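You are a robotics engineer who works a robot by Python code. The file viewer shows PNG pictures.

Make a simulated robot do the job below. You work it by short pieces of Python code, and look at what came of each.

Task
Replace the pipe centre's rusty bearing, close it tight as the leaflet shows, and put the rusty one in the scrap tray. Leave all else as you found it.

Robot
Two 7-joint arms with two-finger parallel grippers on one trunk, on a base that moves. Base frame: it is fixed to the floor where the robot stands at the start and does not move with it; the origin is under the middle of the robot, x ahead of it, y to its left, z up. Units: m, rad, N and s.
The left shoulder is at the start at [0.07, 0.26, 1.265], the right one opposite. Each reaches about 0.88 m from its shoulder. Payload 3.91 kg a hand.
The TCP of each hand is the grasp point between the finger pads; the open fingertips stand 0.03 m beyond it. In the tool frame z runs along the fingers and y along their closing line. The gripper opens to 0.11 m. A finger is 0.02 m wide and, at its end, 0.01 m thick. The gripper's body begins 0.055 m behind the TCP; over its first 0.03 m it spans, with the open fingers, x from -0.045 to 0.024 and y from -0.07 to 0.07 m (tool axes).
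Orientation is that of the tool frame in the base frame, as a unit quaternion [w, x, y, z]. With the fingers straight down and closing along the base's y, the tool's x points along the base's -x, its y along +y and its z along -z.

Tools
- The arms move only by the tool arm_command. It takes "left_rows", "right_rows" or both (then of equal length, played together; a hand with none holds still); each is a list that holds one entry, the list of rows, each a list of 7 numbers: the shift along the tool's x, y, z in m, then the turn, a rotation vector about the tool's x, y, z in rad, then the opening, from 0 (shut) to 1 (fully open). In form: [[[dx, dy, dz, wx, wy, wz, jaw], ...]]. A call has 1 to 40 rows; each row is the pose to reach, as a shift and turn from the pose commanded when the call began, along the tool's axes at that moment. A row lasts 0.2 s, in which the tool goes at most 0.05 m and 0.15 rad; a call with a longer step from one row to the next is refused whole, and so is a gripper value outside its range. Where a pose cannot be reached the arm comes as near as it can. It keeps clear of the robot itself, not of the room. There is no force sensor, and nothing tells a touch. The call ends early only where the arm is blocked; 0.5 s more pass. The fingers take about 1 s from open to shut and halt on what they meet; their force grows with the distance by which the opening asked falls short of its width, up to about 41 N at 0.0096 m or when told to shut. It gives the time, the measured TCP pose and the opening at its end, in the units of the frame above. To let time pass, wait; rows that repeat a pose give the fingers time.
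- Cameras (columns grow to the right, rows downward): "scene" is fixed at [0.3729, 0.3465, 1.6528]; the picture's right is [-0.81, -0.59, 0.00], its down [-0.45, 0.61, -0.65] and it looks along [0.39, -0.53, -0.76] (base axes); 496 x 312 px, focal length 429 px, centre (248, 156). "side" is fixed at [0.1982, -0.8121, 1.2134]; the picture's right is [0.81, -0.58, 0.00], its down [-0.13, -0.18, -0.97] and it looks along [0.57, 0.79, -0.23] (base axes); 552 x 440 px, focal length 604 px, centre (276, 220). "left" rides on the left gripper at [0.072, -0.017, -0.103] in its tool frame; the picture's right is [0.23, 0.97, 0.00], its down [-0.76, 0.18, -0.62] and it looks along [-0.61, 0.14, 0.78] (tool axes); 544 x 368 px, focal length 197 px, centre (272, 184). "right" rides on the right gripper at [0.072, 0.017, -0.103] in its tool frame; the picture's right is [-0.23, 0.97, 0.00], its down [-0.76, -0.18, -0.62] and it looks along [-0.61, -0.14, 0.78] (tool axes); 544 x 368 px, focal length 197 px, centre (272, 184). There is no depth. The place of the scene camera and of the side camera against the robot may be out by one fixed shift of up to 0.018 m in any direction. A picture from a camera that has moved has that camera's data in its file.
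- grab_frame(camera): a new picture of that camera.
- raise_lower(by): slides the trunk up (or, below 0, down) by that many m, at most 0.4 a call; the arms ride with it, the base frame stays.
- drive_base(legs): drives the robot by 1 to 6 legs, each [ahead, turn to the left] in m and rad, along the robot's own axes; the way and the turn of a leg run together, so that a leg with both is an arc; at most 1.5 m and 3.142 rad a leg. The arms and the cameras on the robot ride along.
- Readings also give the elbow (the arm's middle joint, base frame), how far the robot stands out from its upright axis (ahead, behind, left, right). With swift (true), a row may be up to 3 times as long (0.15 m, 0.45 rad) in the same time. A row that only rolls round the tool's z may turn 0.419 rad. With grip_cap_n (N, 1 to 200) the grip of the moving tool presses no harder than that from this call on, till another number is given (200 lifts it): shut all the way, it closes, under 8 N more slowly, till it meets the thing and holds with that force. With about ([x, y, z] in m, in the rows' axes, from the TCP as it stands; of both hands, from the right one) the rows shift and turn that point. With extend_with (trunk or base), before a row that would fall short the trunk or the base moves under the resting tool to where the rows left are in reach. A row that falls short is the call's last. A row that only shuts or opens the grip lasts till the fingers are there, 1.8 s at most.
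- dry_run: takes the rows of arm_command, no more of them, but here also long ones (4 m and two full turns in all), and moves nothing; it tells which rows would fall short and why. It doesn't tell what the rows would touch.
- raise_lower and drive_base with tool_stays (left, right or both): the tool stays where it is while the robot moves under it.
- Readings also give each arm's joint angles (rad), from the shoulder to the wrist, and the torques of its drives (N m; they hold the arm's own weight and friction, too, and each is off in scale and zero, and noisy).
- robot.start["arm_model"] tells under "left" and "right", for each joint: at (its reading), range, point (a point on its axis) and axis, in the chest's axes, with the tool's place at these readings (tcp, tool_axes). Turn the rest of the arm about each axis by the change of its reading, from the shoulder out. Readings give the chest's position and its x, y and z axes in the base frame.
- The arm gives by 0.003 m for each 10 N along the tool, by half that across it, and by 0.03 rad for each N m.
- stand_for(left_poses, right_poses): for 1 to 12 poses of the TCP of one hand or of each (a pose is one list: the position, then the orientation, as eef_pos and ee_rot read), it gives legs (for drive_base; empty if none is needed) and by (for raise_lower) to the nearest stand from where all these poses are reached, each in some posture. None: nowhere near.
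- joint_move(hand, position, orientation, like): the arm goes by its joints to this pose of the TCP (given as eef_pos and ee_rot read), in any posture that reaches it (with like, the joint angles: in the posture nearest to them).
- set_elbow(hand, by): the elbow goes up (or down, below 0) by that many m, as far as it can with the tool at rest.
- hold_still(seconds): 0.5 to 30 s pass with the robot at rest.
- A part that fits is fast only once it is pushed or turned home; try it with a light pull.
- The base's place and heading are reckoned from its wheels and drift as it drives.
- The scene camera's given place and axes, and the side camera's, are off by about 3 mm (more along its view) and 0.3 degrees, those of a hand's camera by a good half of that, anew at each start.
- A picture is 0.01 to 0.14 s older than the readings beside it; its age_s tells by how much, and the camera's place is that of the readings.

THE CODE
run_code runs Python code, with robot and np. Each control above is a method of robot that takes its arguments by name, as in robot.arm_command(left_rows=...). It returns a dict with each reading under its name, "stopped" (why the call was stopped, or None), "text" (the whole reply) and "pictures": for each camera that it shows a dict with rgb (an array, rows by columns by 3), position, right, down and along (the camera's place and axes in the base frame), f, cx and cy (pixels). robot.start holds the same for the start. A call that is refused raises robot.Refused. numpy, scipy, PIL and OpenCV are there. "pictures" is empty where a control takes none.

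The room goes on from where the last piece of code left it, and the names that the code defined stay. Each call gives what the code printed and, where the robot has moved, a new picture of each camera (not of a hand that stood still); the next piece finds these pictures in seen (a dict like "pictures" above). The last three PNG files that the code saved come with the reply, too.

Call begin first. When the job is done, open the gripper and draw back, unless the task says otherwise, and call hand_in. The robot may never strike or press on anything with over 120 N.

Request:
begin()

```text
The code runs in /workdir/runs/start0.
t: 0.0
left_eef_pos: [0.3165, 0.0067, 1.1989]
left_ee_rot: [0.001, 0.0, 1.0, -0.001]
left_gripper_width: 0.11
left_joint angles: [2.423, 0.045, -1.726, 2.183, -0.93, 0.613, -2.435]
left_joint torques: [15.85, 5.52, 5.61, -5.23, -0.07, 0.09, -0.04]
left_elbow: [0.3254, 0.2485, 1.5452]
right_eef_pos: [0.4408, -0.3961, 1.215]
right_ee_rot: [0.0, 0.0, 1.0, 0.0]
right_gripper_width: 0.11
right_joint angles: [-0.421, 2.424, 0.527, 1.986, -1.15, 0.654, 2.541]
right_joint torques: [12.81, 7.22, 5.03, -4.25, -0.07, -0.02, 0.02]
right_elbow: [0.215, -0.4978, 1.5218]
trunk travel left (down, up): [-0.775, 0.165]
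robot x, y, heading: [-0.0001, -0.0005, 0.005]
stands out: [0.495, 0.284, 0.324, 0.58]
chest position: [0.0002, -0.0004, 1.2647]
chest axes: [[1.0, 0.0, -0.0001], [0.0, 1.0, 0.0002], [0.0001, -0.0002, 1.0]]
at 0 s; pictures: scene, right, left, side
```

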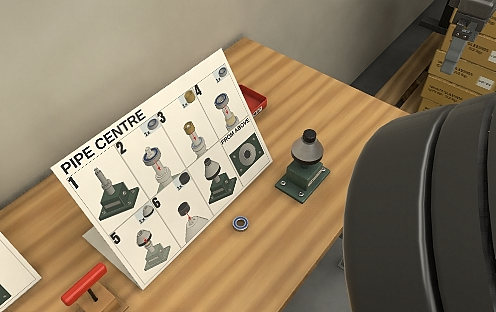

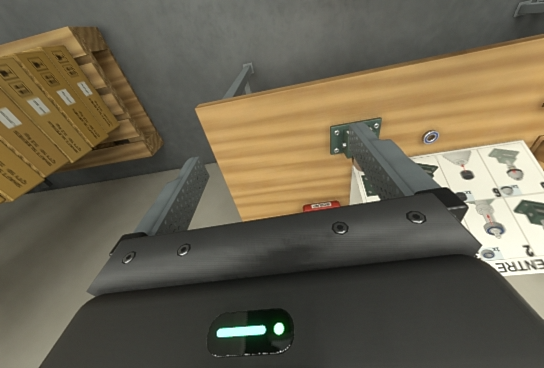

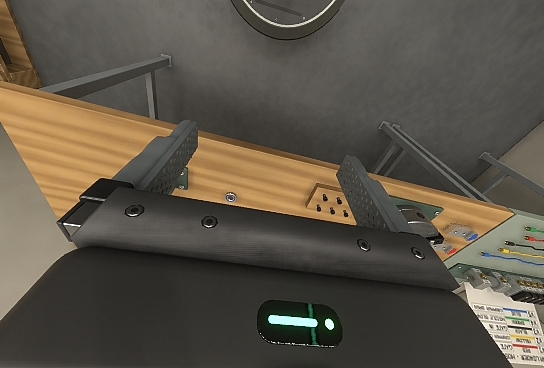

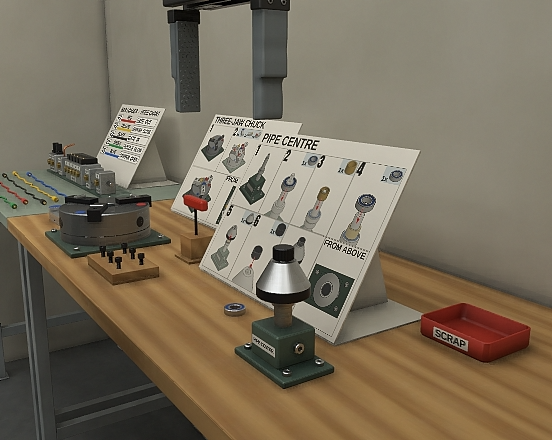

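```python
from PIL import Image
import cv2, json
print(robot.start.keys())
P=robot.start['pictures']
for k,v in P.items():
    print(k,{a:(b if a!='rgb' else b.shape) for a,b in v.items()})
def crop(pic,box,s,name):
    im=Image.fromarray(pic['rgb']).crop(box)
    im=im.resize((int(im.width*s),int(im.height*s)),Image.LANCZOS); im.save(name)
crop(P['scene'],(40,40,340,300),4,'a.png')
crop(P['side'],(180,120,440,400),4,'b.png')
print(robot.start['arm_model'])
```

```text
dict_keys(['stopped', 'text', 't', 'left_eef_pos', 'left_ee_rot', 'left_gripper_width', 'left_joint angles', 'left_joint torques', 'left_elbow', 'right_eef_pos', 'right_ee_rot', 'right_gripper_width', 'right_joint angles', 'right_joint torques', 'right_elbow', 'trunk travel left (down, up)', 'robot x, y, heading', 'stands out', 'chest position', 'chest axes', 'pictures', 'arm_model'])
scene {'position': array([0.3729, 0.3465, 1.6528]), 'right': array([-0.8054, -0.5927,  0.    ]), 'down': array([-0.448 ,  0.6087, -0.6548]), 'along': array([ 0.3881, -0.5273, -0.7558]), 'f': 428.6, 'cx': 248.0, 'cy': 156.0, 'age_s': 0.024, 'rgb': (312, 496, 3)}
right {'position': array([ 0.3698, -0.3781,  1.3177]), 'right': array([ 2.286e-01,  9.735e-01, -3.000e-04]), 'down': array([ 0.7605, -0.1783,  0.6243]), 'along': array([ 0.6077, -0.1429, -0.7812]), 'f': 196.7, 'cx': 272.0, 'cy': 184.0, 'age_s': 0.045, 'rgb': (368, 544, 3)}
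left {'position': array([ 0.2424, -0.0094,  1.3022]), 'right': array([-0.2296,  0.9733, -0.0013]), 'down': array([0.7612, 0.1803, 0.623 ]), 'along': array([ 0.6066,  0.1421, -0.7822]), 'f': 196.7, 'cx': 272.0, 'cy': 184.0, 'age_s': 0.012, 'rgb': (368, 544, 3)}
side {'position': array([ 0.1982, -0.8121,  1.2134]), 'right': array([ 0.8111, -0.5849,  0.    ]), 'down': array([-0.1334, -0.185 , -0.9737]), 'along': array([ 0.5695,  0.7897, -0.228 ]), 'f': 604.4, 'cx': 276.0, 'cy': 220.0, 'age_s': 0.035, 'rgb': (440, 552, 3)}
{'left': {'at': [2.42252, 0.0452, -1.72596, 2.18376, -0.93096, 0.61279, -2.43421], 'range': [[-1.15192, 2.96706], [-0.40143, 2.56563], [-2.56563, 2.56563], [0.03491, 2.51327], [-1.46608, 1.46608], [-2.00713, 2.00713], [-3.00197, 3.00197]], 'point': [[0.0698, 0.188, 0.0], [0.0698, 0.2604, 0.0], [0.1445, 0.2655, 0.0854], [0.3233, 0.2469, 0.2824], [0.2824, 0.037, 0.187], [0.3163, 0.0081, 0.1236], [0.3164, 0.008, 0.0686]], 'axis': [[0.0, -1.0, 0.0002], [-0.7525, 0.0001, 0.6586], [-0.6579, -0.0453, -0.7517], [0.7389, 0.1542, -0.656], [-0.6219, 0.5308, -0.5757], [0.6493, 0.7606, -0.0001], [-0.0004, 0.0005, 1.0]], 'slides': [False, False, False, False, False, False, False], 'tcp': [0.3164, 0.008, -0.0664], 'tool_axes': [[-1.0, -0.0009, -0.0004], [-0.0009, 1.0, -0.0005], [0.0004, -0.0005, -1.0]]}, 'right': {'at': [-0.4208, 2.42426, 0.52726, 1.98566, -1.14982, 0.65432, 2.54102], 'range': [[-1.15192, 2.96706], [-0.40143, 2.56563], [-2.56563, 2.56563], [0.03491, 2.51327], [-1.46608, 1.46608], [-2.00713, 2.00713], [-3.00197, 3.00197]], 'point': [[0.0698, -0.1876, 0.0001], [0.0698, -0.2599, 0.0001], [0.1048, -0.3345, 0.0782], [0.2149, -0.4969, 0.2589], [0.4027, -0.3688, 0.2026], [0.4416, -0.3955, 0.1411], [0.4416, -0.3955, 0.0861]], 'axis': [[0.0, -1.0, 0.0002], [-0.9128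, 0.0001, 0.4084], [0.3078, -0.6572, 0.688], [-0.2273, 0.6514, 0.7239], [0.654, -0.4486, 0.6091], [0.5657, 0.8246, 0.0], [0.0005, -0.0003, -1.0]], 'slides': [False, False, False, False, False, False, False], 'tcp': [0.4417, -0.3955, -0.0489], 'tool_axes': [[-1.0, 0.0007, -0.0005], [0.0007, 1.0, -0.0003], [0.0005, -0.0003, -1.0]]}}
at 0 s; pictures: a.png, b.png
```

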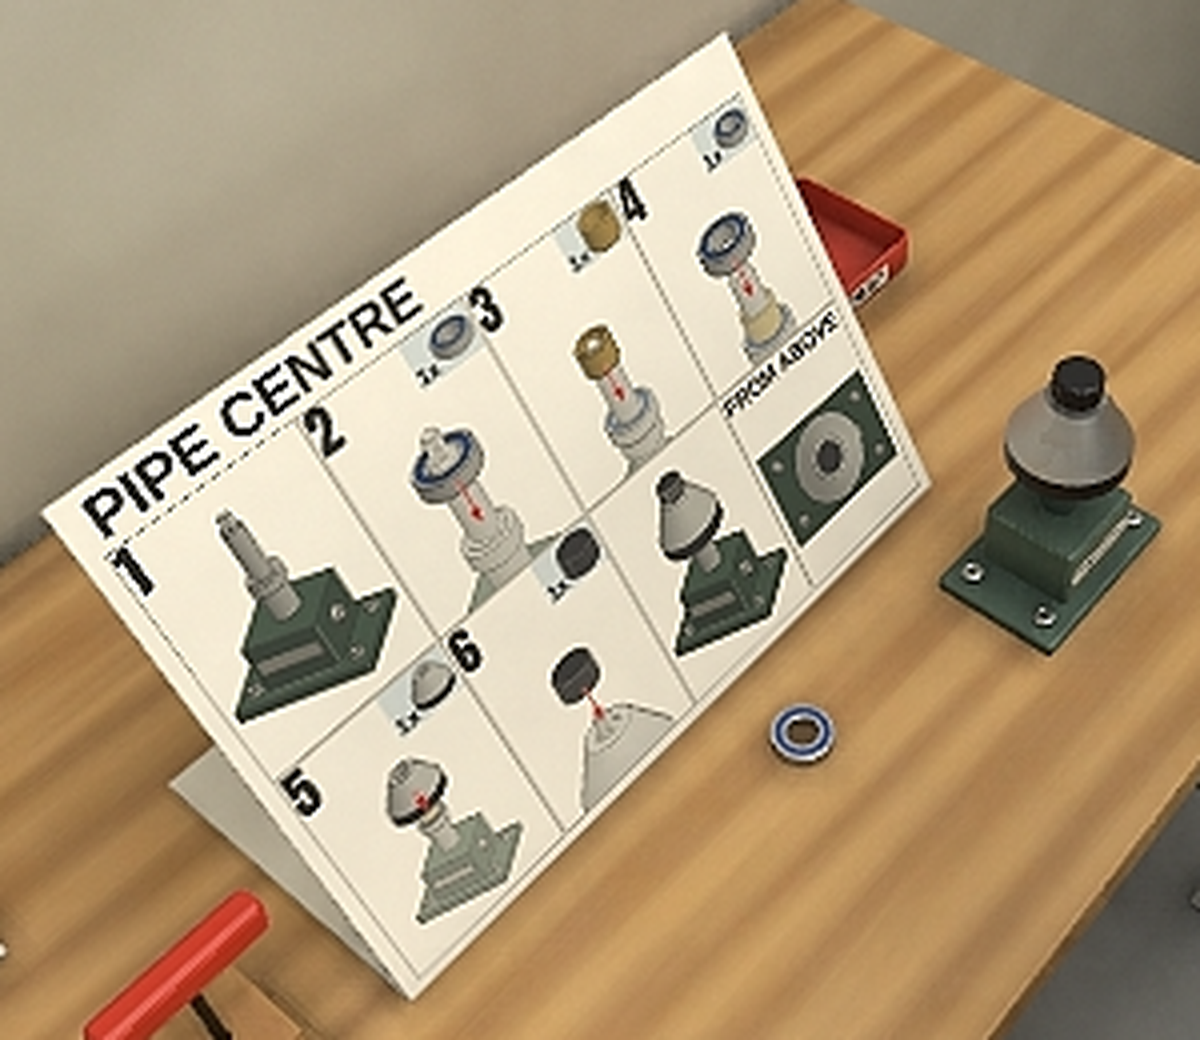

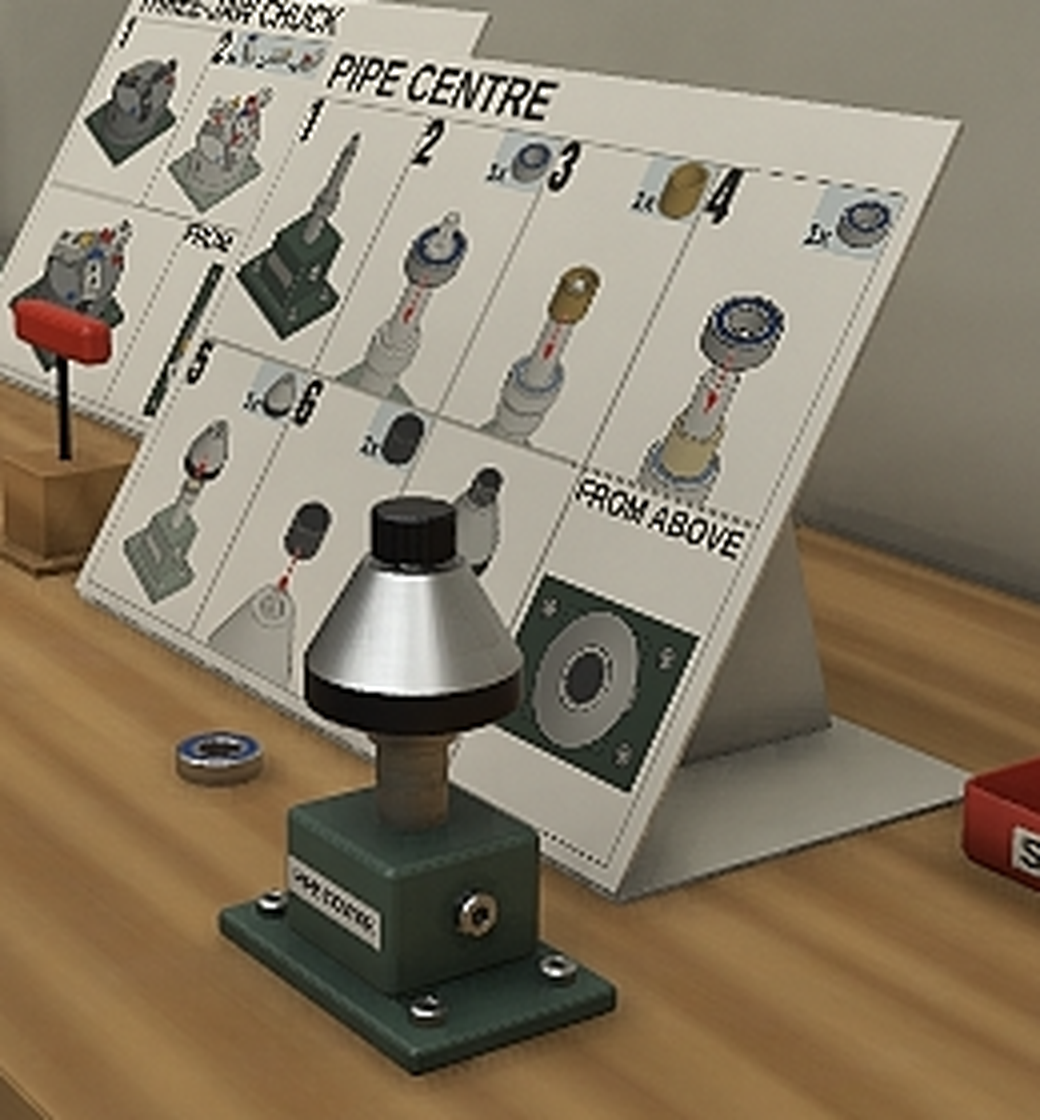

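```python
from scipy.spatial.transform import Rotation as Rot
np.set_printoptions(precision=4,suppress=True)
def ray(p,u,v):
    d=p['along']+p['right']*(u-p['cx'])/p['f']+p['down']*(v-p['cy'])/p['f']
    return np.array(p['position']),d/np.linalg.norm(d)
def tri(*obs):
    A=np.zeros((3,3));b=np.zeros(3);R=[]
    for p,u,v in obs:
        o,d=ray(p,u,v);M=np.eye(3)-np.outer(d,d);A+=M;b+=M@o;R.append((o,M))
    x=np.linalg.solve(A,b)
    return x,[round(float(np.linalg.norm(M@(x-o))),4) for o,M in R]
def proj(p,x):
    d=np.array(x)-p['position'];z=d@p['along']
    return np.array([p['cx']+p['f']*(d@p['right'])/z,p['cy']+p['f']*(d@p['down'])/z])
def onz(p,u,v,z):
    o,d=ray(p,u,v);return o+d*(z-o[2])/d[2]
S,D=P['scene'],P['side']
print('cap',tri((S,40+1079/4,40+374/4),(D,180+414/4,120+508/4)))
print('brg',tri((S,40+802/4,40+730/4),(D,180+219/4,120+747/4)))
print('brg3',tri((S,40+802/4,40+730/4),(D,180+219/4,120+747/4),(P['right'],431,137),(P['left'],231,197)))
print('leaflet BR',tri((S,40+931/4,40+485/4),(D,180+618/4,120+897/4)))
print('leaflet BL',tri((S,40+412/4,40+998/4),(D,180+76/4,120+590/4)))
print('leaflet TR',tri((S,40+726/4,40+33/4),(D,180+962/4,120+122/4)))
print('base corner FL',tri((S,40+1049/4,40+648/4),(D,180+220/4,120+912/4)))
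print('base corner FR',tri((S,40+1162/4,40+516/4),(D,180+415/4,120+1050/4)))
crop(P['right'],(260,90,544,300),4,'a.png')
crop(P['left'],(150,120,400,260),4,'b.png')
```

```text
cap (array([ 0.6343, -0.2266,  1.0092]), [0.0023, 0.0023])
brg (array([ 0.6765, -0.0416,  0.8617]), [0.0033, 0.0033])
brg3 (array([ 0.6735, -0.0403,  0.8586]), [0.0077, 0.0014, 0.0024, 0.0067])
leaflet BR (array([ 0.721 , -0.2298,  0.8557]), [0.0027, 0.0027])
leaflet BL (array([0.7387, 0.1883, 0.8563]), [0.004, 0.004])
leaflet TR (array([ 0.87  , -0.2351,  1.1156]), [0.0026, 0.0026])
base corner FL (array([ 0.5983, -0.1671,  0.8599]), [0.0032, 0.0032])
base corner FR (array([ 0.593 , -0.2857,  0.8624]), [0.0037, 0.0037])
at 0 s; pictures: a.png, b.png
```

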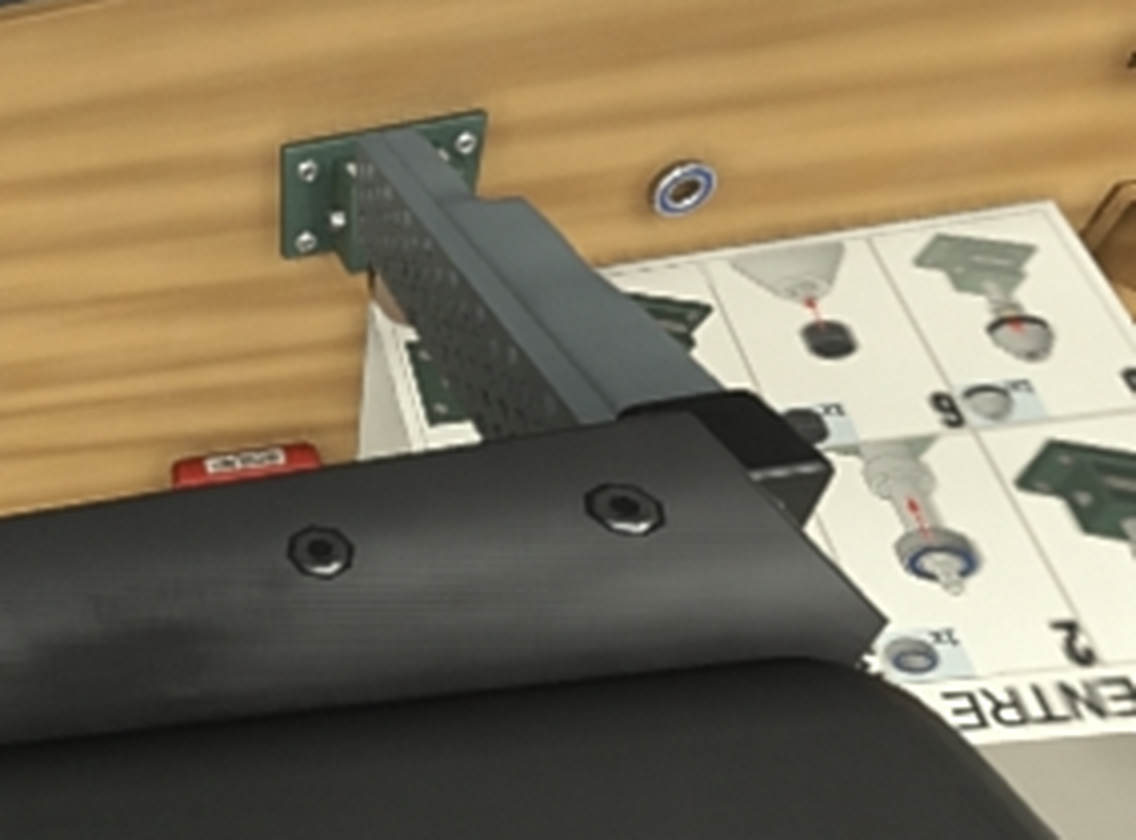

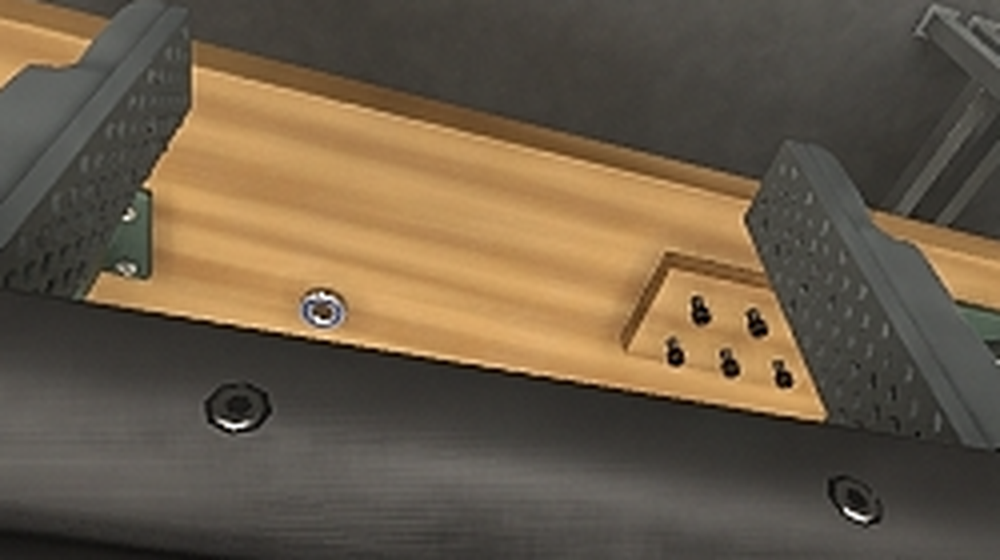

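```python
zt=0.853
for n,(u,v) in dict(trayFL=(421,336),trayFR=(487,362),trayBR=(529,345)).items(): print(n,onz(D,u,v,zt))
print('tray rim',tri((S,267,99),(D,487,343)))
for u,v in [(288,305),(342,232),(400,110),(245,40)]: print('edge',onz(S,u,v,zt))
for u,v in [(0,215),(205,438)]: print('edge',onz(D,u,v,zt))
print('screw block',onz(D,113,285,zt),onz(D,159,276,zt),onz(D,88,265,zt))
print('leaflet foot',onz(D,422,318,zt))
q=[0,0,1,0]
poses=[[0.634,-0.227,1.0]+q,[0.634,-0.227,1.12]+q,[0.675,-0.04,0.88]+q,[0.82,-0.37,0.91]+q,[0.6,-0.4,0.88]+q]
print(robot.stand_for(right_poses=poses))
print(robot.stand_for(right_poses=poses[:3]))
```

```text
trayFL [ 0.8397 -0.2788  0.853 ]
trayFR [ 0.8462 -0.3844  0.853 ]
trayBR [ 0.938  -0.3869  0.853 ]
tray rim (array([ 0.8462, -0.3836,  0.881 ]), [0.0021, 0.0021])
edge [0.5007 0.0448 0.853 ]
edge [ 0.494  -0.1574  0.853 ]
edge [ 0.5485 -0.5902  0.853 ]
edge [ 1.0848 -0.6044  0.853 ]
edge [0.5263 0.9221 0.853 ]
edge [ 0.4633 -0.3195  0.853 ]
screw block [0.5626 0.1926 0.853 ] [0.6514 0.1911 0.853 ] [0.5667 0.3367 0.853 ]
leaflet foot [ 0.8929 -0.2345  0.853 ]
{'stopped': None, 'text': 'legs: [[0.0, -0.321], [0.2372, 0.0], [0.0, 0.321]]\nby: -0.2', 'legs': [[0.0, -0.321], [0.2372, 0.0], [0.0, 0.321]], 'by': -0.2, 'pictures': {}}
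{'stopped': None, 'text': 'legs: [[0.15, 0.0]]\nby: 0.0', 'legs': [[0.15, 0.0]], 'by': 0.0, 'pictures': {}}
at 0 s; pictures: scene, side
```

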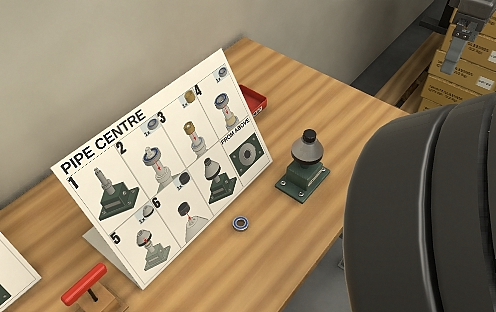

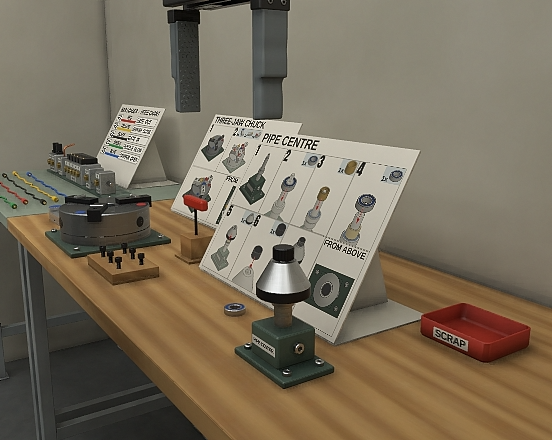

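```python
def Rq(q): return Rot.from_quat([q[1],q[2],q[3],q[0]])
def qR(R):
    x=R.as_quat(); return [float(x[3]),float(x[0]),float(x[1]),float(x[2])]
DOWN=Rq([0,0,1,0])
def Ryaw(a): return Rot.from_rotvec([0,0,a])*DOWN
last=dict(robot.start)
JAW={'left':1.0,'right':1.0}
def upd(r):
    global last
    if 'right_eef_pos' in r: last=r
    if r.get('stopped'): print('STOPPED',r['stopped'])
    return r
def pose(h='right'): return np.array(last[h+'_eef_pos']),Rq(last[h+'_ee_rot'])
def yaw_of(R): 
    return (R*DOWN.inv()).as_rotvec()
def st(h='right'):
    p,R=pose(h)
    print('t',last['t'],h,p,'rv',yaw_of(R),'w',last[h+'_gripper_width'],'q',last[h+'_joint angles'],'tq',last[h+'_joint torques'])
def mkrows(p0,R0,wps,jaw,v=0.04,w=0.13):
    rows=[];pa,Ra=p0,R0
    for pb,Rb in wps:
        pb=np.array(pb,float)
        if Rb is None: Rb=Ra
        dr=(Ra.inv()*Rb).as_rotvec()
        n=max(1,int(np.ceil(max(np.linalg.norm(pb-pa)/v,np.linalg.norm(dr)/w))))
        for i in range(1,n+1):
            p=pa+(pb-pa)*i/n;R=Ra*Rot.from_rotvec(dr*i/n)
            rows.append([float(x) for x in list(R0.inv().apply(p-p0))+list((R0.inv()*R).as_rotvec())+[jaw]])
        pa,Ra=pb,Rb
    return rows
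def cmd(rows,h='right',**k):
    r=robot.arm_command(**{h+'_rows':[rows]},**k); JAW[h]=rows[-1][6]; return upd(r)
def move(p,R=None,h='right',jaw=None,v=0.04,w=0.13,**k):
    p0,R0=pose(h)
    return cmd(mkrows(p0,R0,[(p,R)],JAW[h] if jaw is None else jaw,v,w),h,**k)
def dry(wps,h='right'):
    p0,R0=pose(h)
    r=robot.dry_run(**{h+'_rows':[mkrows(p0,R0,wps,JAW[h],v=0.1,w=0.3)]}); print(r['text'])
dry([([0.25,0.42,1.15],DOWN)],'left')
r=upd(robot.raise_lower(by=-0.08)); print(r['text'])
```

```text
left hand would fall short: row 2, 3, 4, 5 (row 2: joint 1, 3, 4 at its end (1 is at the shoulder); short by 0.039 m and 0.0 rad; the last pose is in reach with the trunk moved by -0.1 m; with extend_with the robot looks for a place from which the rows are in reach)
t: 1.6
left_eef_pos: [0.3166, 0.0076, 1.1178]
left_ee_rot: [0.001, -0.001, 1.0, -0.001]
left_gripper_width: 0.11
left_joint angles: [2.419, 0.045, -1.723, 2.185, -0.934, 0.613, -2.433]
left_joint torques: [15.33, 4.88, 4.66, -4.44, 0.03, 0.01, -0.01]
left_elbow: [0.322, 0.2473, 1.4649]
right_eef_pos: [0.443, -0.3963, 1.1361]
right_ee_rot: [0.001, 0.0, 1.0, 0.0]
right_gripper_width: 0.11
right_joint angles: [-0.422, 2.423, 0.529, 1.986, -1.15, 0.653, 2.543]
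right_joint torques: [12.53, 6.98, 4.97, -3.47, -0.05, 0.01, 0.21]
right_elbow: [0.2139, -0.4973, 1.4435]
trunk travel left (down, up): [-0.695, 0.245]
robot x, y, heading: [-0.0001, -0.0005, 0.005]
stands out: [0.495, 0.284, 0.324, 0.58]
chest position: [0.0003, 0.0005, 1.186]
chest axes: [[1.0, 0.0, 0.0002], [0.0, 1.0, 0.0], [-0.0002, 0.0, 1.0]]
at 2 s; pictures: scene, right, left, side
```

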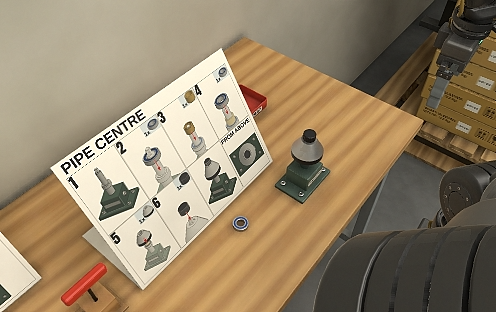

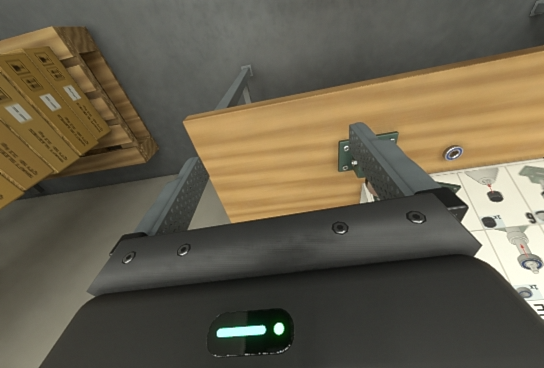

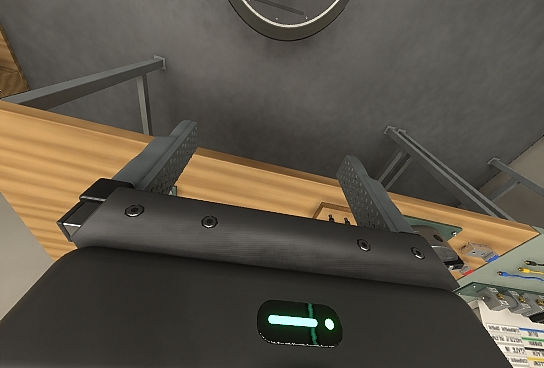

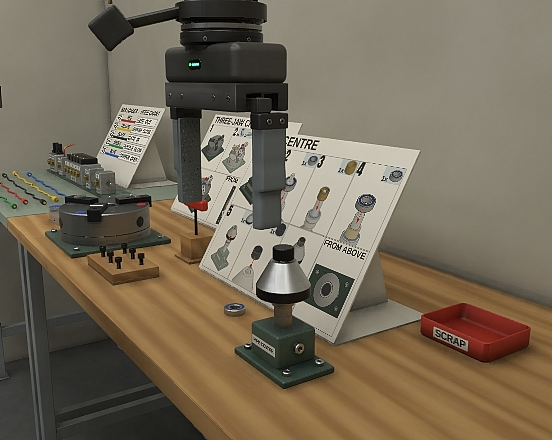

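```python
dry([([0.36,0.40,1.05],DOWN)],'left')
dry([([0.40,0.2,1.08],DOWN),([0.36,0.45,1.05],DOWN)],'left')
dry([([0.40,0.2,1.08],DOWN),([0.25,0.58,1.05],DOWN)],'left')
```

```text
left hand would fall short: row 4, 5 (row 4: joint 4, 7 at its end (1 is at the shoulder); short by 0.046 m and 0.0 rad; another posture of the arm reaches the last pose; with extend_with the robot looks for a place from which the rows are in reach)
left hand would fall short: row 4, 5, 6 (row 4: joint 5, 7 at its end (1 is at the shoulder); short by 0.064 m and 0.0 rad; another posture of the arm reaches the last pose; with extend_with the robot looks for a place from which the rows are in reach)
left hand would fall short: row 4, 5, 6, 7, 8 (row 4: joint 5, 7 at its end (1 is at the shoulder); short by 0.041 m and 0.0 rad; another posture of the arm reaches the last pose; with extend_with the robot looks for a place from which the rows are in reach)
at 2 s; pictures: scene, side
```

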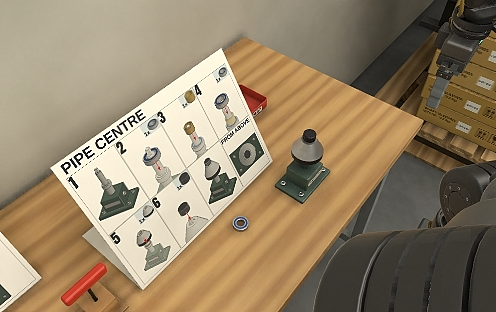

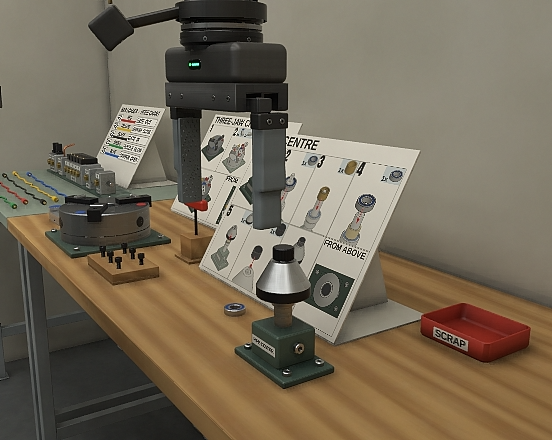

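```python
dry([([0.42,0.2,1.10],Ryaw(0.7)),([0.34,0.48,1.10],Ryaw(1.6))],'left')
dry([([0.42,0.2,1.10],Ryaw(0.7)),([0.34,0.48,1.10],Ryaw(1.6)),([0.2,0.6,1.10],Ryaw(2.0))],'left')
```

```text
left hand would fall short: row 7 (row 7: joint 3, 5 at its end (1 is at the shoulder); short by 0.032 m and 0.087 rad; another posture of the arm reaches the last pose; with extend_with the robot looks for a place from which the rows are in reach)
left hand would fall short: row 7, 8, 9 (row 7: joint 3, 5 at its end (1 is at the shoulder); short by 0.032 m and 0.087 rad; another posture of the arm reaches the last pose; with extend_with the robot looks for a place from which the rows are in reach)
at 2 s; pictures: scene, side
```

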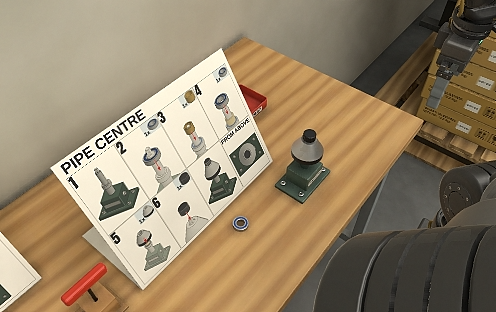

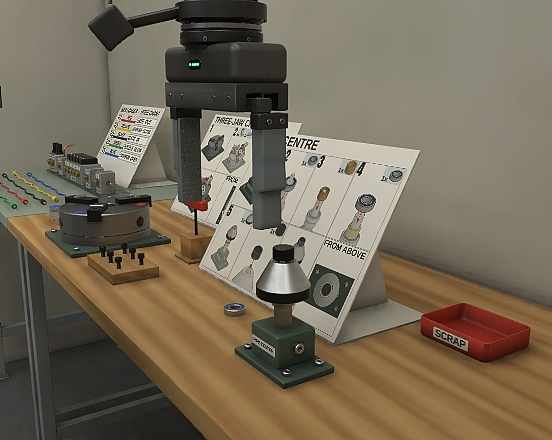

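```python
p0,R0=pose('left')
cmd(mkrows(p0,R0,[([0.42,0.2,1.11],Ryaw(0.7)),([0.37,0.36,1.11],Ryaw(1.2))],1.0),'left'); st('left')
r=upd(robot.set_elbow(hand='left',by=-0.15)); print(r['text'])
```

```text
t 5.2 left [0.3709 0.3599 1.1091] rv [0.0021 0.0064 1.201 ] w 0.11 q [2.604, 0.929, -2.204, 2.316, -1.374, 0.585, -2.258] tq [13.72, -12.12, 5.88, -4.65, -0.1, 0.16, -0.08]
t: 5.9
left_eef_pos: [0.3706, 0.3631, 1.109]
left_ee_rot: [-0.003, -0.565, 0.825, 0.0]
left_gripper_width: 0.11
left_joint angles: [2.527, 0.958, -2.091, 2.32, -1.449, 0.581, -2.257]
left_joint torques: [13.2, -11.68, 6.24, -3.9, -0.06, 0.03, -0.01]
left_elbow: [0.219, 0.5513, 1.3715]
left hand out of reach, approached as far as the arm can: row 1
right_eef_pos: [0.4427, -0.3957, 1.136]
right_ee_rot: [0.0, 0.0, 1.0, 0.0]
right_gripper_width: 0.11
right_joint angles: [-0.422, 2.423, 0.529, 1.986, -1.15, 0.653, 2.541]
right_joint torques: [12.85, 6.74, 5.02, -3.79, -0.1, 0.02, 0.14]
right_elbow: [0.2148, -0.4985, 1.4453]
trunk travel left (down, up): [-0.695, 0.245]
robot x, y, heading: [-0.0001, -0.0005, 0.005]
stands out: [0.496, 0.284, 0.631, 0.58]
chest position: [0.0007, 0.0009, 1.1853]
chest axes: [[1.0, 0.0, -0.0004], [0.0, 1.0, -0.0005], [0.0004, 0.0005, 1.0]]
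at 6 s; pictures: scene, left, side
```

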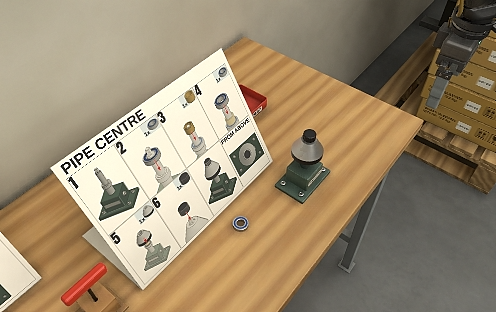

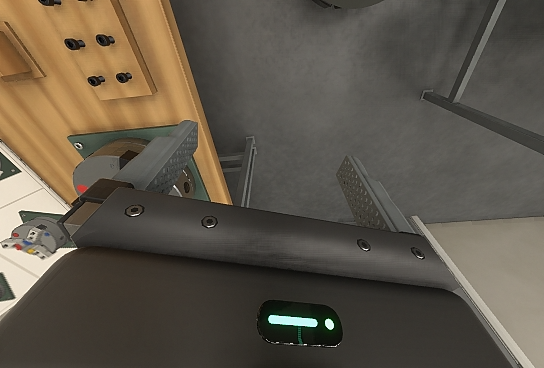

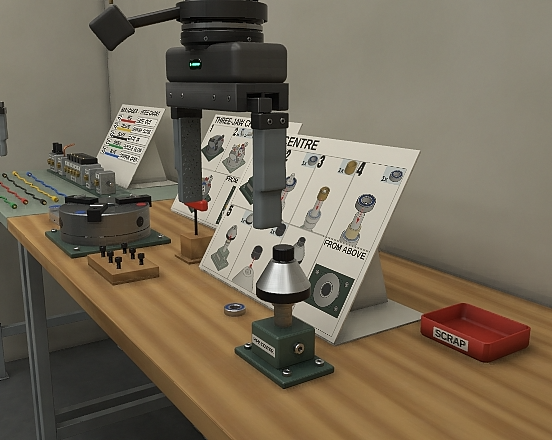

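```python
r=upd(robot.drive_base(legs=[[0.12,0.0]])); print(r['text'])
dry([([0.634,-0.227,1.10],DOWN),([0.634,-0.227,0.96],DOWN),([0.634,-0.227,1.06],DOWN),([0.675,-0.04,1.06],DOWN),([0.675,-0.04,0.88],DOWN)])
dry([([0.634,-0.227,1.10],DOWN),([0.634,-0.227,1.0],DOWN),([0.634,-0.227,1.0],Ryaw(2.5)),([0.634,-0.227,1.0],Ryaw(5.0))])
dry([([0.634,-0.36,1.0],DOWN),([0.87,-0.34,0.95],DOWN),([0.87,-0.34,0.89],DOWN)])
```

```text
t: 7.5
left_eef_pos: [0.4903, 0.3622, 1.1087]
left_ee_rot: [-0.003, -0.565, 0.825, 0.001]
left_gripper_width: 0.11
left_joint angles: [2.529, 0.958, -2.091, 2.32, -1.447, 0.581, -2.257]
left_joint torques: [14.0, -11.86, 6.28, -4.57, -0.07, 0.17, -0.13]
left_elbow: [0.3369, 0.5528, 1.3734]
right_eef_pos: [0.5614, -0.3957, 1.1351]
right_ee_rot: [-0.001, 0.0, 1.0, 0.0]
right_gripper_width: 0.11
right_joint angles: [-0.422, 2.423, 0.529, 1.986, -1.15, 0.653, 2.541]
right_joint torques: [13.41, 7.62, 5.06, -3.74, -0.09, 0.13, 0.08]
right_elbow: [0.3307, -0.4974, 1.446]
trunk travel left (down, up): [-0.695, 0.245]
robot x, y, heading: [0.1178, 0.0013, 0.003]
stands out: [0.498, 0.284, 0.63, 0.58]
chest position: [0.1196, -0.0009, 1.185]
chest axes: [[1.0, 0.001, -0.002], [-0.001, 1.0, 0.0], [0.002, 0.0, 1.0]]
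right hand would fall short: row 2, 3, 4, 5, 6, 7, 8, 9, 10 (row 2: joint 2, 5 at its end (1 is at the shoulder); short by 0.031 m and 0.0 rad; another posture of the arm reaches the last pose; with extend_with the robot looks for a place from which the rows are in reach)
right hand would fall short: row 2, 3, 4, 5, 6, 7, 8, 9, 10, 11, 12, 13, 14, 15, 16, 17, 18, 19, 20, 21, 22 (row 2: joint 2, 5 at its end (1 is at the shoulder); short by 0.031 m and 0.0 rad; another posture of the arm reaches the last pose; with extend_with the robot looks for a place from which the rows are in reach)
right hand would fall short: row 4, 5, 6 (row 4: joint 1, 2 at its end (1 is at the shoulder); short by 0.077 m and 0.0 rad; the last pose is in reach with the trunk moved by -0.05 m; with extend_with the robot looks for a place from which the rows are in reach)
at 8 s; pictures: scene, right, left, side
```

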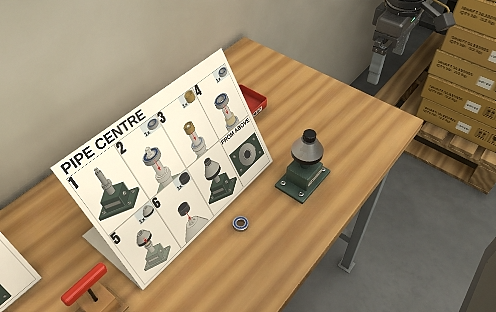

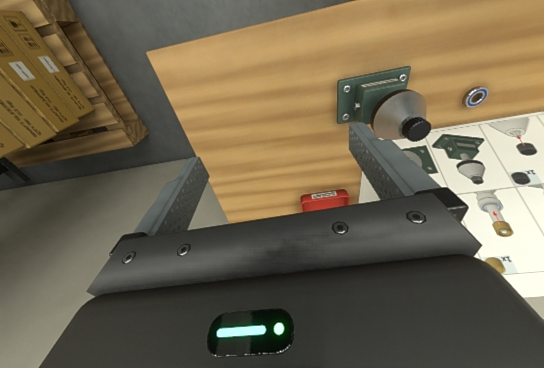

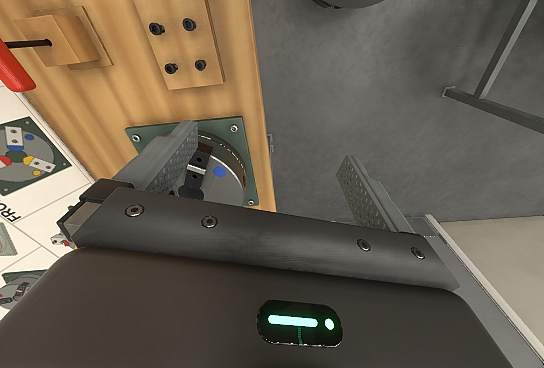

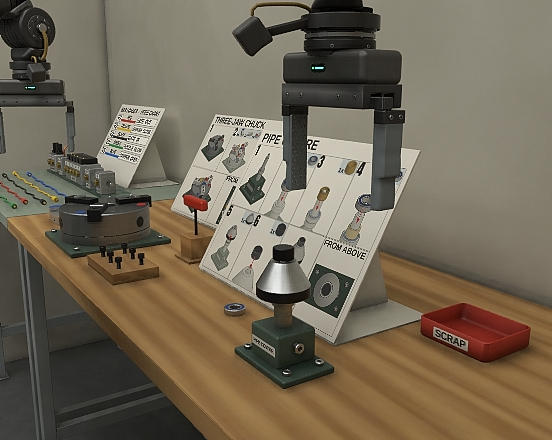

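```python
from scipy.optimize import least_squares
AM=robot.start['arm_model']
def fk(q,h='right',full=False):
    m=AM[h];R=np.eye(3);t=np.zeros(3);pts=[]
    for i in range(7):
        a=np.array(m['axis'][i]);a=a/np.linalg.norm(a);c=np.array(m['point'][i])
        pts.append(R@c+t)
        Ri=Rot.from_rotvec(a*(q[i]-m['at'][i])).as_matrix()
        t=t+R@(c-Ri@c);R=R@Ri
    p=R@np.array(m['tcp'])+t;Rt=R@np.array(m['tool_axes']).T
    return (p,Rt,pts) if full else (p,Rt)
def ik(p,R,q0,h='right',chest=None,wm=0.02):
    chest=np.array(last['chest position']) if chest is None else chest
    rg=np.array(AM[h]['range']);mid=rg.mean(1);hr=(rg[:,1]-rg[:,0])/2
    def f(q):
        pp,RR=fk(q,h)
        return np.r_[(pp+chest-p)*10,Rot.from_matrix(RR@R.as_matrix().T).as_rotvec()*3,wm*((q-mid)/hr)[:6]**3]
    s=least_squares(f,np.clip(q0,rg[:,0]+1e-3,rg[:,1]-1e-3),bounds=(rg[:,0],rg[:,1]))
    return s.x,np.linalg.norm(s.fun[:6]),np.min(np.minimum(s.x-rg[:,0],rg[:,1]-s.x)[:6])
print(fk(last['right_joint angles'])[0]+last['chest position'])
rng=np.random.default_rng(0);rg=np.array(AM['right']['range'])
for dz in (0,0.08):
  ch=np.array(last['chest position'])+[0,0,dz]
  sols=[]
  for i in range(25):
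    q,e,m=ik(np.array([0.634,-0.227,1.08]),DOWN,rng.uniform(rg[:,0],rg[:,1]),chest=ch)
    if e<0.01 and not any(np.abs(q-s).max()<0.2 for s in sols):
        sols.append(q);print(dz,q,round(m,2),fk(q,full=True)[2][3]+ch)
```

```text
[ 0.5615 -0.3962  1.1358]
0 [ 2.2799  0.4487 -2.1762  1.8369 -1.1544  0.5395  2.8778] 0.31 [ 0.4679 -0.4021  1.4011]
0.08 [ 2.0941  0.4768 -2.1449  1.8749 -1.1335  0.3477  2.9113] 0.33 [ 0.4993 -0.4115  1.4247]
at 8 s; pictures: none, as the robot has not moved
```

```python
q0=np.array([2.28,0.45,-2.18,1.84,-1.15,0.54,2.88])
for dz in (-0.04,0,0.05):
  ch=np.array(last['chest position'])+[0,0,dz]
  for p in ([0.634,-0.227,1.10],[0.634,-0.227,0.96],[0.675,-0.04,0.88],[0.675,-0.04,1.05],[0.6,-0.42,0.88],[0.72,-0.42,0.88],[0.56,-0.08,0.88],[0.87,-0.34,0.90],[0.56,-0.396,1.136]):
    qq=q0.copy();qq[6]=1.3
    q,e,m=ik(np.array(p),Ryaw(1.57),qq,chest=ch);print(dz,p,q,round(e,3),round(m,2))
```

```text
-0.04 [0.634, -0.227, 1.1] [ 2.4104  0.4072 -2.2183  1.7654 -1.175   0.6924  1.245 ] 0.0 0.29
-0.04 [0.634, -0.227, 0.96] [ 2.0941  0.4767 -2.1449  1.8746 -1.1335  0.3477  1.3411] 0.0 0.33
-0.04 [0.675, -0.04, 0.88] [ 1.8422 -0.0024 -2.0826  1.4242 -1.099   0.341   1.4385] 0.0 0.37
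-0.04 [0.675, -0.04, 1.05] [ 2.2107 -0.0298 -2.1385  1.4077 -1.0949  0.7229  1.4278] 0.0 0.37
-0.04 [0.6, -0.42, 0.88] [ 1.9554  0.9492 -2.1785  1.8601 -1.2318  0.1305  0.8661] 0.0 0.23
-0.04 [0.72, -0.42, 0.88] [ 1.8459  0.667  -2.1929  1.2766 -1.198   0.3337  0.6057] 0.0 0.27
-0.04 [0.56, -0.08, 0.88] [ 1.9003  0.1507 -2.0389  1.9957 -1.0634  0.1339  1.8025] 0.0 0.4
-0.04 [0.87, -0.34, 0.9] [ 1.6908  0.1316 -2.5656  0.4301 -1.0593  0.8978  0.5237] 0.32 0.0
-0.04 [0.56, -0.396, 1.136] [ 2.7097  0.7425 -2.4539  1.9037 -1.3631  0.7132  0.8734] 0.0 0.1
0 [0.634, -0.227, 1.1] [ 2.3242  0.4372 -2.1879  1.817  -1.1608  0.5896  1.2905] 0.0 0.31
0 [0.634, -0.227, 0.96] [ 1.9965  0.4832 -2.1327  1.8694 -1.1258  0.2576  1.3382] 0.0 0.34
0 [0.675, -0.04, 0.88] [ 1.748  -0.005  -2.073   1.3829 -1.105   0.2651  1.4062] 0.0 0.36
0 [0.675, -0.04, 1.05] [ 2.1283 -0.0149 -2.1162  1.4393 -1.0926  0.6227  1.4515] 0.0 0.37
0 [0.6, -0.42, 0.88] [ 1.8201  0.956  -2.119   1.8248 -1.2039  0.0544  0.8401] 0.0 0.26
0 [0.72, -0.42, 0.88] [ 1.7415  0.672  -2.1337  1.2394 -1.1773  0.2713  0.5843] 0.0 0.29
0 [0.56, -0.08, 0.88] [ 1.7994  0.1429 -2.0553  1.9574 -1.0712  0.0477  1.7713] 0.0 0.39
0 [0.87, -0.34, 0.9] [ 1.6203  0.1287 -2.5656  0.4002 -0.997   0.8782  0.5583] 0.317 0.0
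0 [0.56, -0.396, 1.136] [ 2.6205  0.81   -2.3971  1.9736 -1.3496  0.611   0.9407] 0.0 0.12
0.05 [0.634, -0.227, 1.1] [ 2.2117  0.4621 -2.1625  1.8584 -1.1456  0.4661  1.3265] 0.0 0.32
0.05 [0.634, -0.227, 0.96] [ 1.8705  0.4866 -2.1152  1.8406 -1.1176  0.1519  1.3167] 0.0 0.35
0.05 [0.675, -0.04, 0.88] [ 1.6259 -0.0116 -2.0546  1.3052 -1.1138  0.1763  1.345 ] 0.0 0.35
0.05 [0.675, -0.04, 1.05] [ 2.0217 -0.0051 -2.0994  1.4547 -1.0923  0.5073  1.4627] 0.0 0.37
0.05 [0.6, -0.42, 0.88] [ 1.6471  0.953  -2.0368  1.7596 -1.1656 -0.03    0.7907] 0.0 0.3
0.05 [0.72, -0.42, 0.88] [ 1.6072  0.6641 -2.0568  1.1656 -1.1506  0.2042  0.5387] 0.0 0.32
0.05 [0.56, -0.08, 0.88] [ 1.6695  0.1379 -2.0667  1.8874 -1.0816 -0.0508  1.7128] 0.0 0.38
0.05 [0.87, -0.34, 0.9] [ 1.532   0.1252 -2.5656  0.3623 -0.9142  0.8502  0.6041] 0.342 0.0
0.05 [0.56, -0.396, 1.136] [ 2.4945  0.8755 -2.3406  2.0375 -1.329   0.4846  0.9999] 0.0 0.14
at 8 s; pictures: none, as the robot has not moved
```

```python
r=upd(robot.raise_lower(by=0.08))
q,e,m=ik(np.array([0.57,-0.33,1.2]),Ryaw(0.5),np.array([2.4,0.7,-2.3,1.9,-1.3,0.6,2.0]));print(q,e,m)
try:
    r=upd(robot.joint_move(hand='right',position=[0.57,-0.33,1.2],orientation=qR(Ryaw(0.5)),like=[float(x) for x in q]));print(r['text'])
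except robot.Refused as ex: print(ex)
```

```text
[ 2.505   0.7153 -2.2685  2.0252 -1.2698  0.5888  2.2264] 0.00013869740638041369 0.19625732626850367
it found no way there; nothing moved
at 9 s; pictures: scene, right, left, side
```

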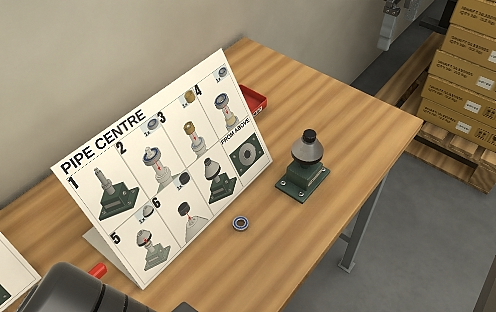

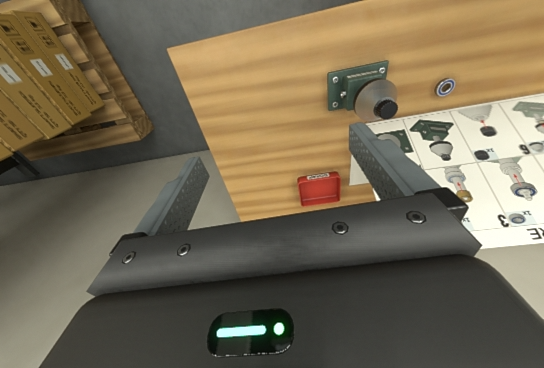

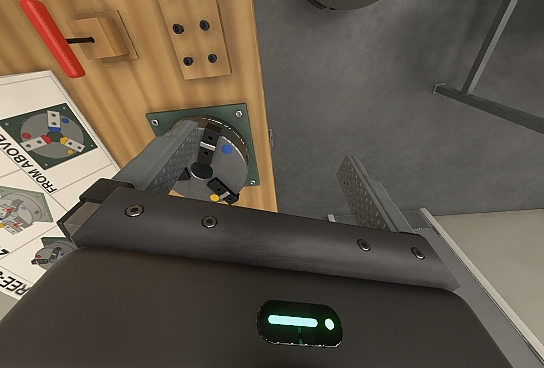

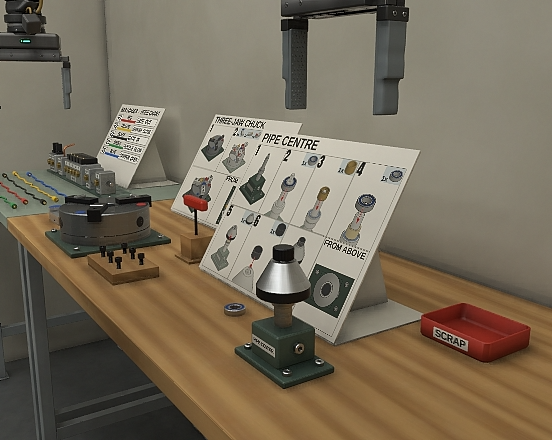

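```python
ch=np.array(last['chest position'])
qa=np.array(last['right_joint angles']);qb=q.copy()
for s in np.linspace(0,1,11):
    p,R,pts=fk(qa+(qb-qa)*s,full=True);print(round(s,1),p+ch,R[:,2],pts[3]+ch)
print(onz(seen['scene'],420,135,0.1),onz(seen['scene'],490,185,0.05))
print(onz(seen['right'],150,128,0.1),onz(seen['right'],105,10,0.1))
```

```text
0.0 [ 0.5597 -0.3947  1.216 ] [-0.0004  0.0011 -1.    ] [ 0.3328 -0.4964  1.5227]
0.1 [ 0.5205 -0.4749  1.2273] [ 0.0959  0.0883 -0.9915] [ 0.2488 -0.5482  1.5028]
0.2 [ 0.4846 -0.5171  1.2039] [ 0.1725  0.2252 -0.9589] [ 0.1881 -0.5898  1.451 ]
0.3 [ 0.4701 -0.5193  1.1618] [ 0.2174  0.3869 -0.8961] [ 0.1623 -0.6192  1.3825]
0.4 [ 0.4796 -0.4873  1.122 ] [ 0.2105  0.5402 -0.8148] [ 0.1745 -0.6353  1.316 ]
0.5 [ 0.503  -0.4334  1.0988] [ 0.144   0.6499 -0.7462] [ 0.2185 -0.6378  1.2692]
0.6 [ 0.527  -0.3731  1.095 ] [ 0.0371  0.6865 -0.7262] [ 0.2806 -0.6275  1.2547]
0.7 [ 0.5441 -0.3226  1.1051] [-0.0665  0.6327 -0.7716] [ 0.3432 -0.6056  1.2772]
0.8 [ 0.5551 -0.295   1.1238] [-0.1182  0.4873 -0.8652] [ 0.3889 -0.574   1.3328]
0.9 [ 0.5642 -0.2974  1.1526] [-0.0915  0.2662 -0.9596] [ 0.4044 -0.5347  1.4103]
1.0 [ 0.57 -0.33  1.2 ] [ 0.  0. -1.] [ 0.3827 -0.4897  1.4944]
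[ 0.5592 -1.3592  0.1   ] [ 0.1787 -1.2977  0.05  ]
[ 0.8014 -1.2602  0.1   ] [ 0.2486 -1.1196  0.1   ]
at 9 s; pictures: none, as the robot has not moved
```

```python
r=upd(robot.raise_lower(by=0.05))
for s in (0.3,0.55,0.8,1.0):
    qs=qa+(qb-qa)*s;p,R=fk(qs);ch=np.array(last['chest position'])
    try:
        r=upd(robot.joint_move(hand='right',position=[float(x) for x in p+ch],orientation=qR(Rot.from_matrix(R)),like=[float(x) for x in qs]));print(s,qs);st()
    except robot.Refused as ex: print(s,ex);break
```

```text
0.3 [ 0.4568  1.9114 -0.3089  1.9957 -1.1887  0.6372  2.4445]
t 12.7 right [ 0.4706 -0.5194  1.2132] rv [ 0.4427 -0.1503 -0.3777] w 0.11 q [0.473, 1.902, -0.318, 1.995, -1.199, 0.632, 2.44] tq [4.62, 13.09, 6.79, -2.41, 0.55, 0.33, 0.07]
0.55 [ 1.1883  1.4842 -1.0087  2.0062 -1.2177  0.6199  2.3666]
t 14.8 right [ 0.5134 -0.4026  1.1463] rv [ 0.7517 -0.0635 -0.0963] w 0.11 q [1.005, 1.473, -0.815, 2.007, -1.241, 0.607, 2.36] tq [8.8, 7.05, 6.95, -0.64, 0.54, 0.37, 0.04]
0.8 [ 1.9198  1.0571 -1.7086  2.0168 -1.2467  0.6026  2.2887]
t 17.2 right [ 0.5538 -0.2967  1.1795] rv [0.5295 0.0204 0.3808] w 0.11 q [1.915, 1.061, -1.695, 2.019, -1.253, 0.602, 2.288] tq [14.81, -3.39, 7.06, -1.36, 0.51, 0.24, 0.07]
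1.0 [ 2.505   0.7153 -2.2685  2.0252 -1.2698  0.5888  2.2264]
t 19.1 right [ 0.5695 -0.3311  1.2534] rv [0.     0.002  0.4992] w 0.11 q [2.496, 0.723, -2.257, 2.033, -1.276, 0.579, 2.234] tq [15.62, -5.59, 6.0, -3.75, 0.03, 0.06, 0.06]
at 19 s; pictures: scene, right, left, side
```

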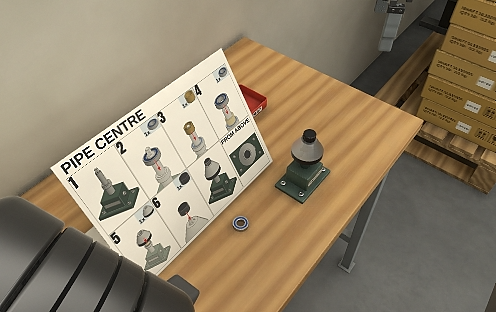

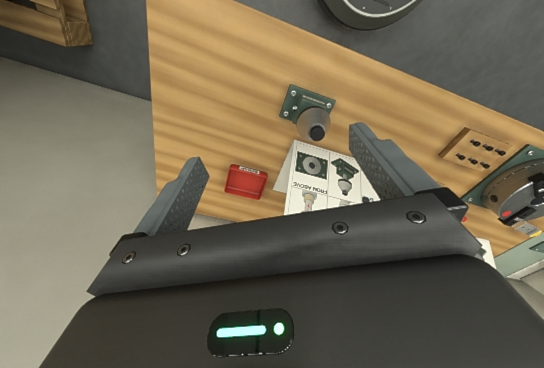

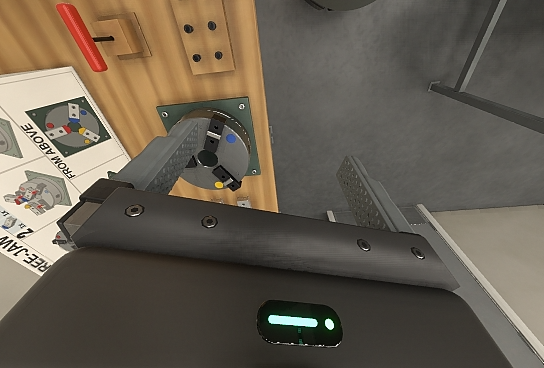

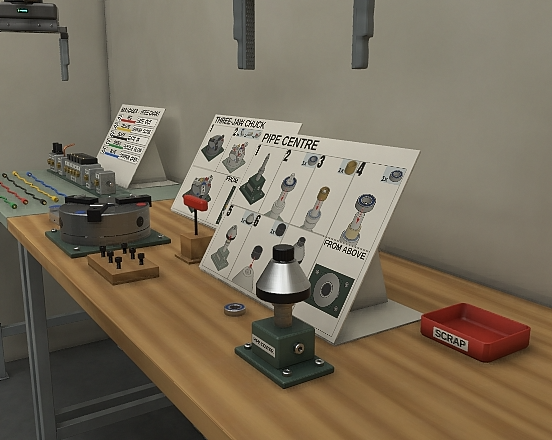

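```python
r=upd(robot.raise_lower(by=-0.13))
move([0.634,-0.227,1.075],Ryaw(0.3));st()
def grab(c='right'):
    return robot.grab_frame(camera=c)['pictures'][c]
V={}
V['a']=grab();crop(V['a'],(170,20,400,230),4,'a.png')
```

```text
t 22.5 right [ 0.6347 -0.2272  1.0735] rv [-0.002  -0.002   0.3053] w 0.11 q [2.258, 0.452, -2.178, 1.838, -1.147, 0.513, 2.576] tq [19.63, -2.09, 5.61, -3.38, 0.02, 0.02, 0.1]
at 23 s; pictures: scene, right, left, side, a.png
```

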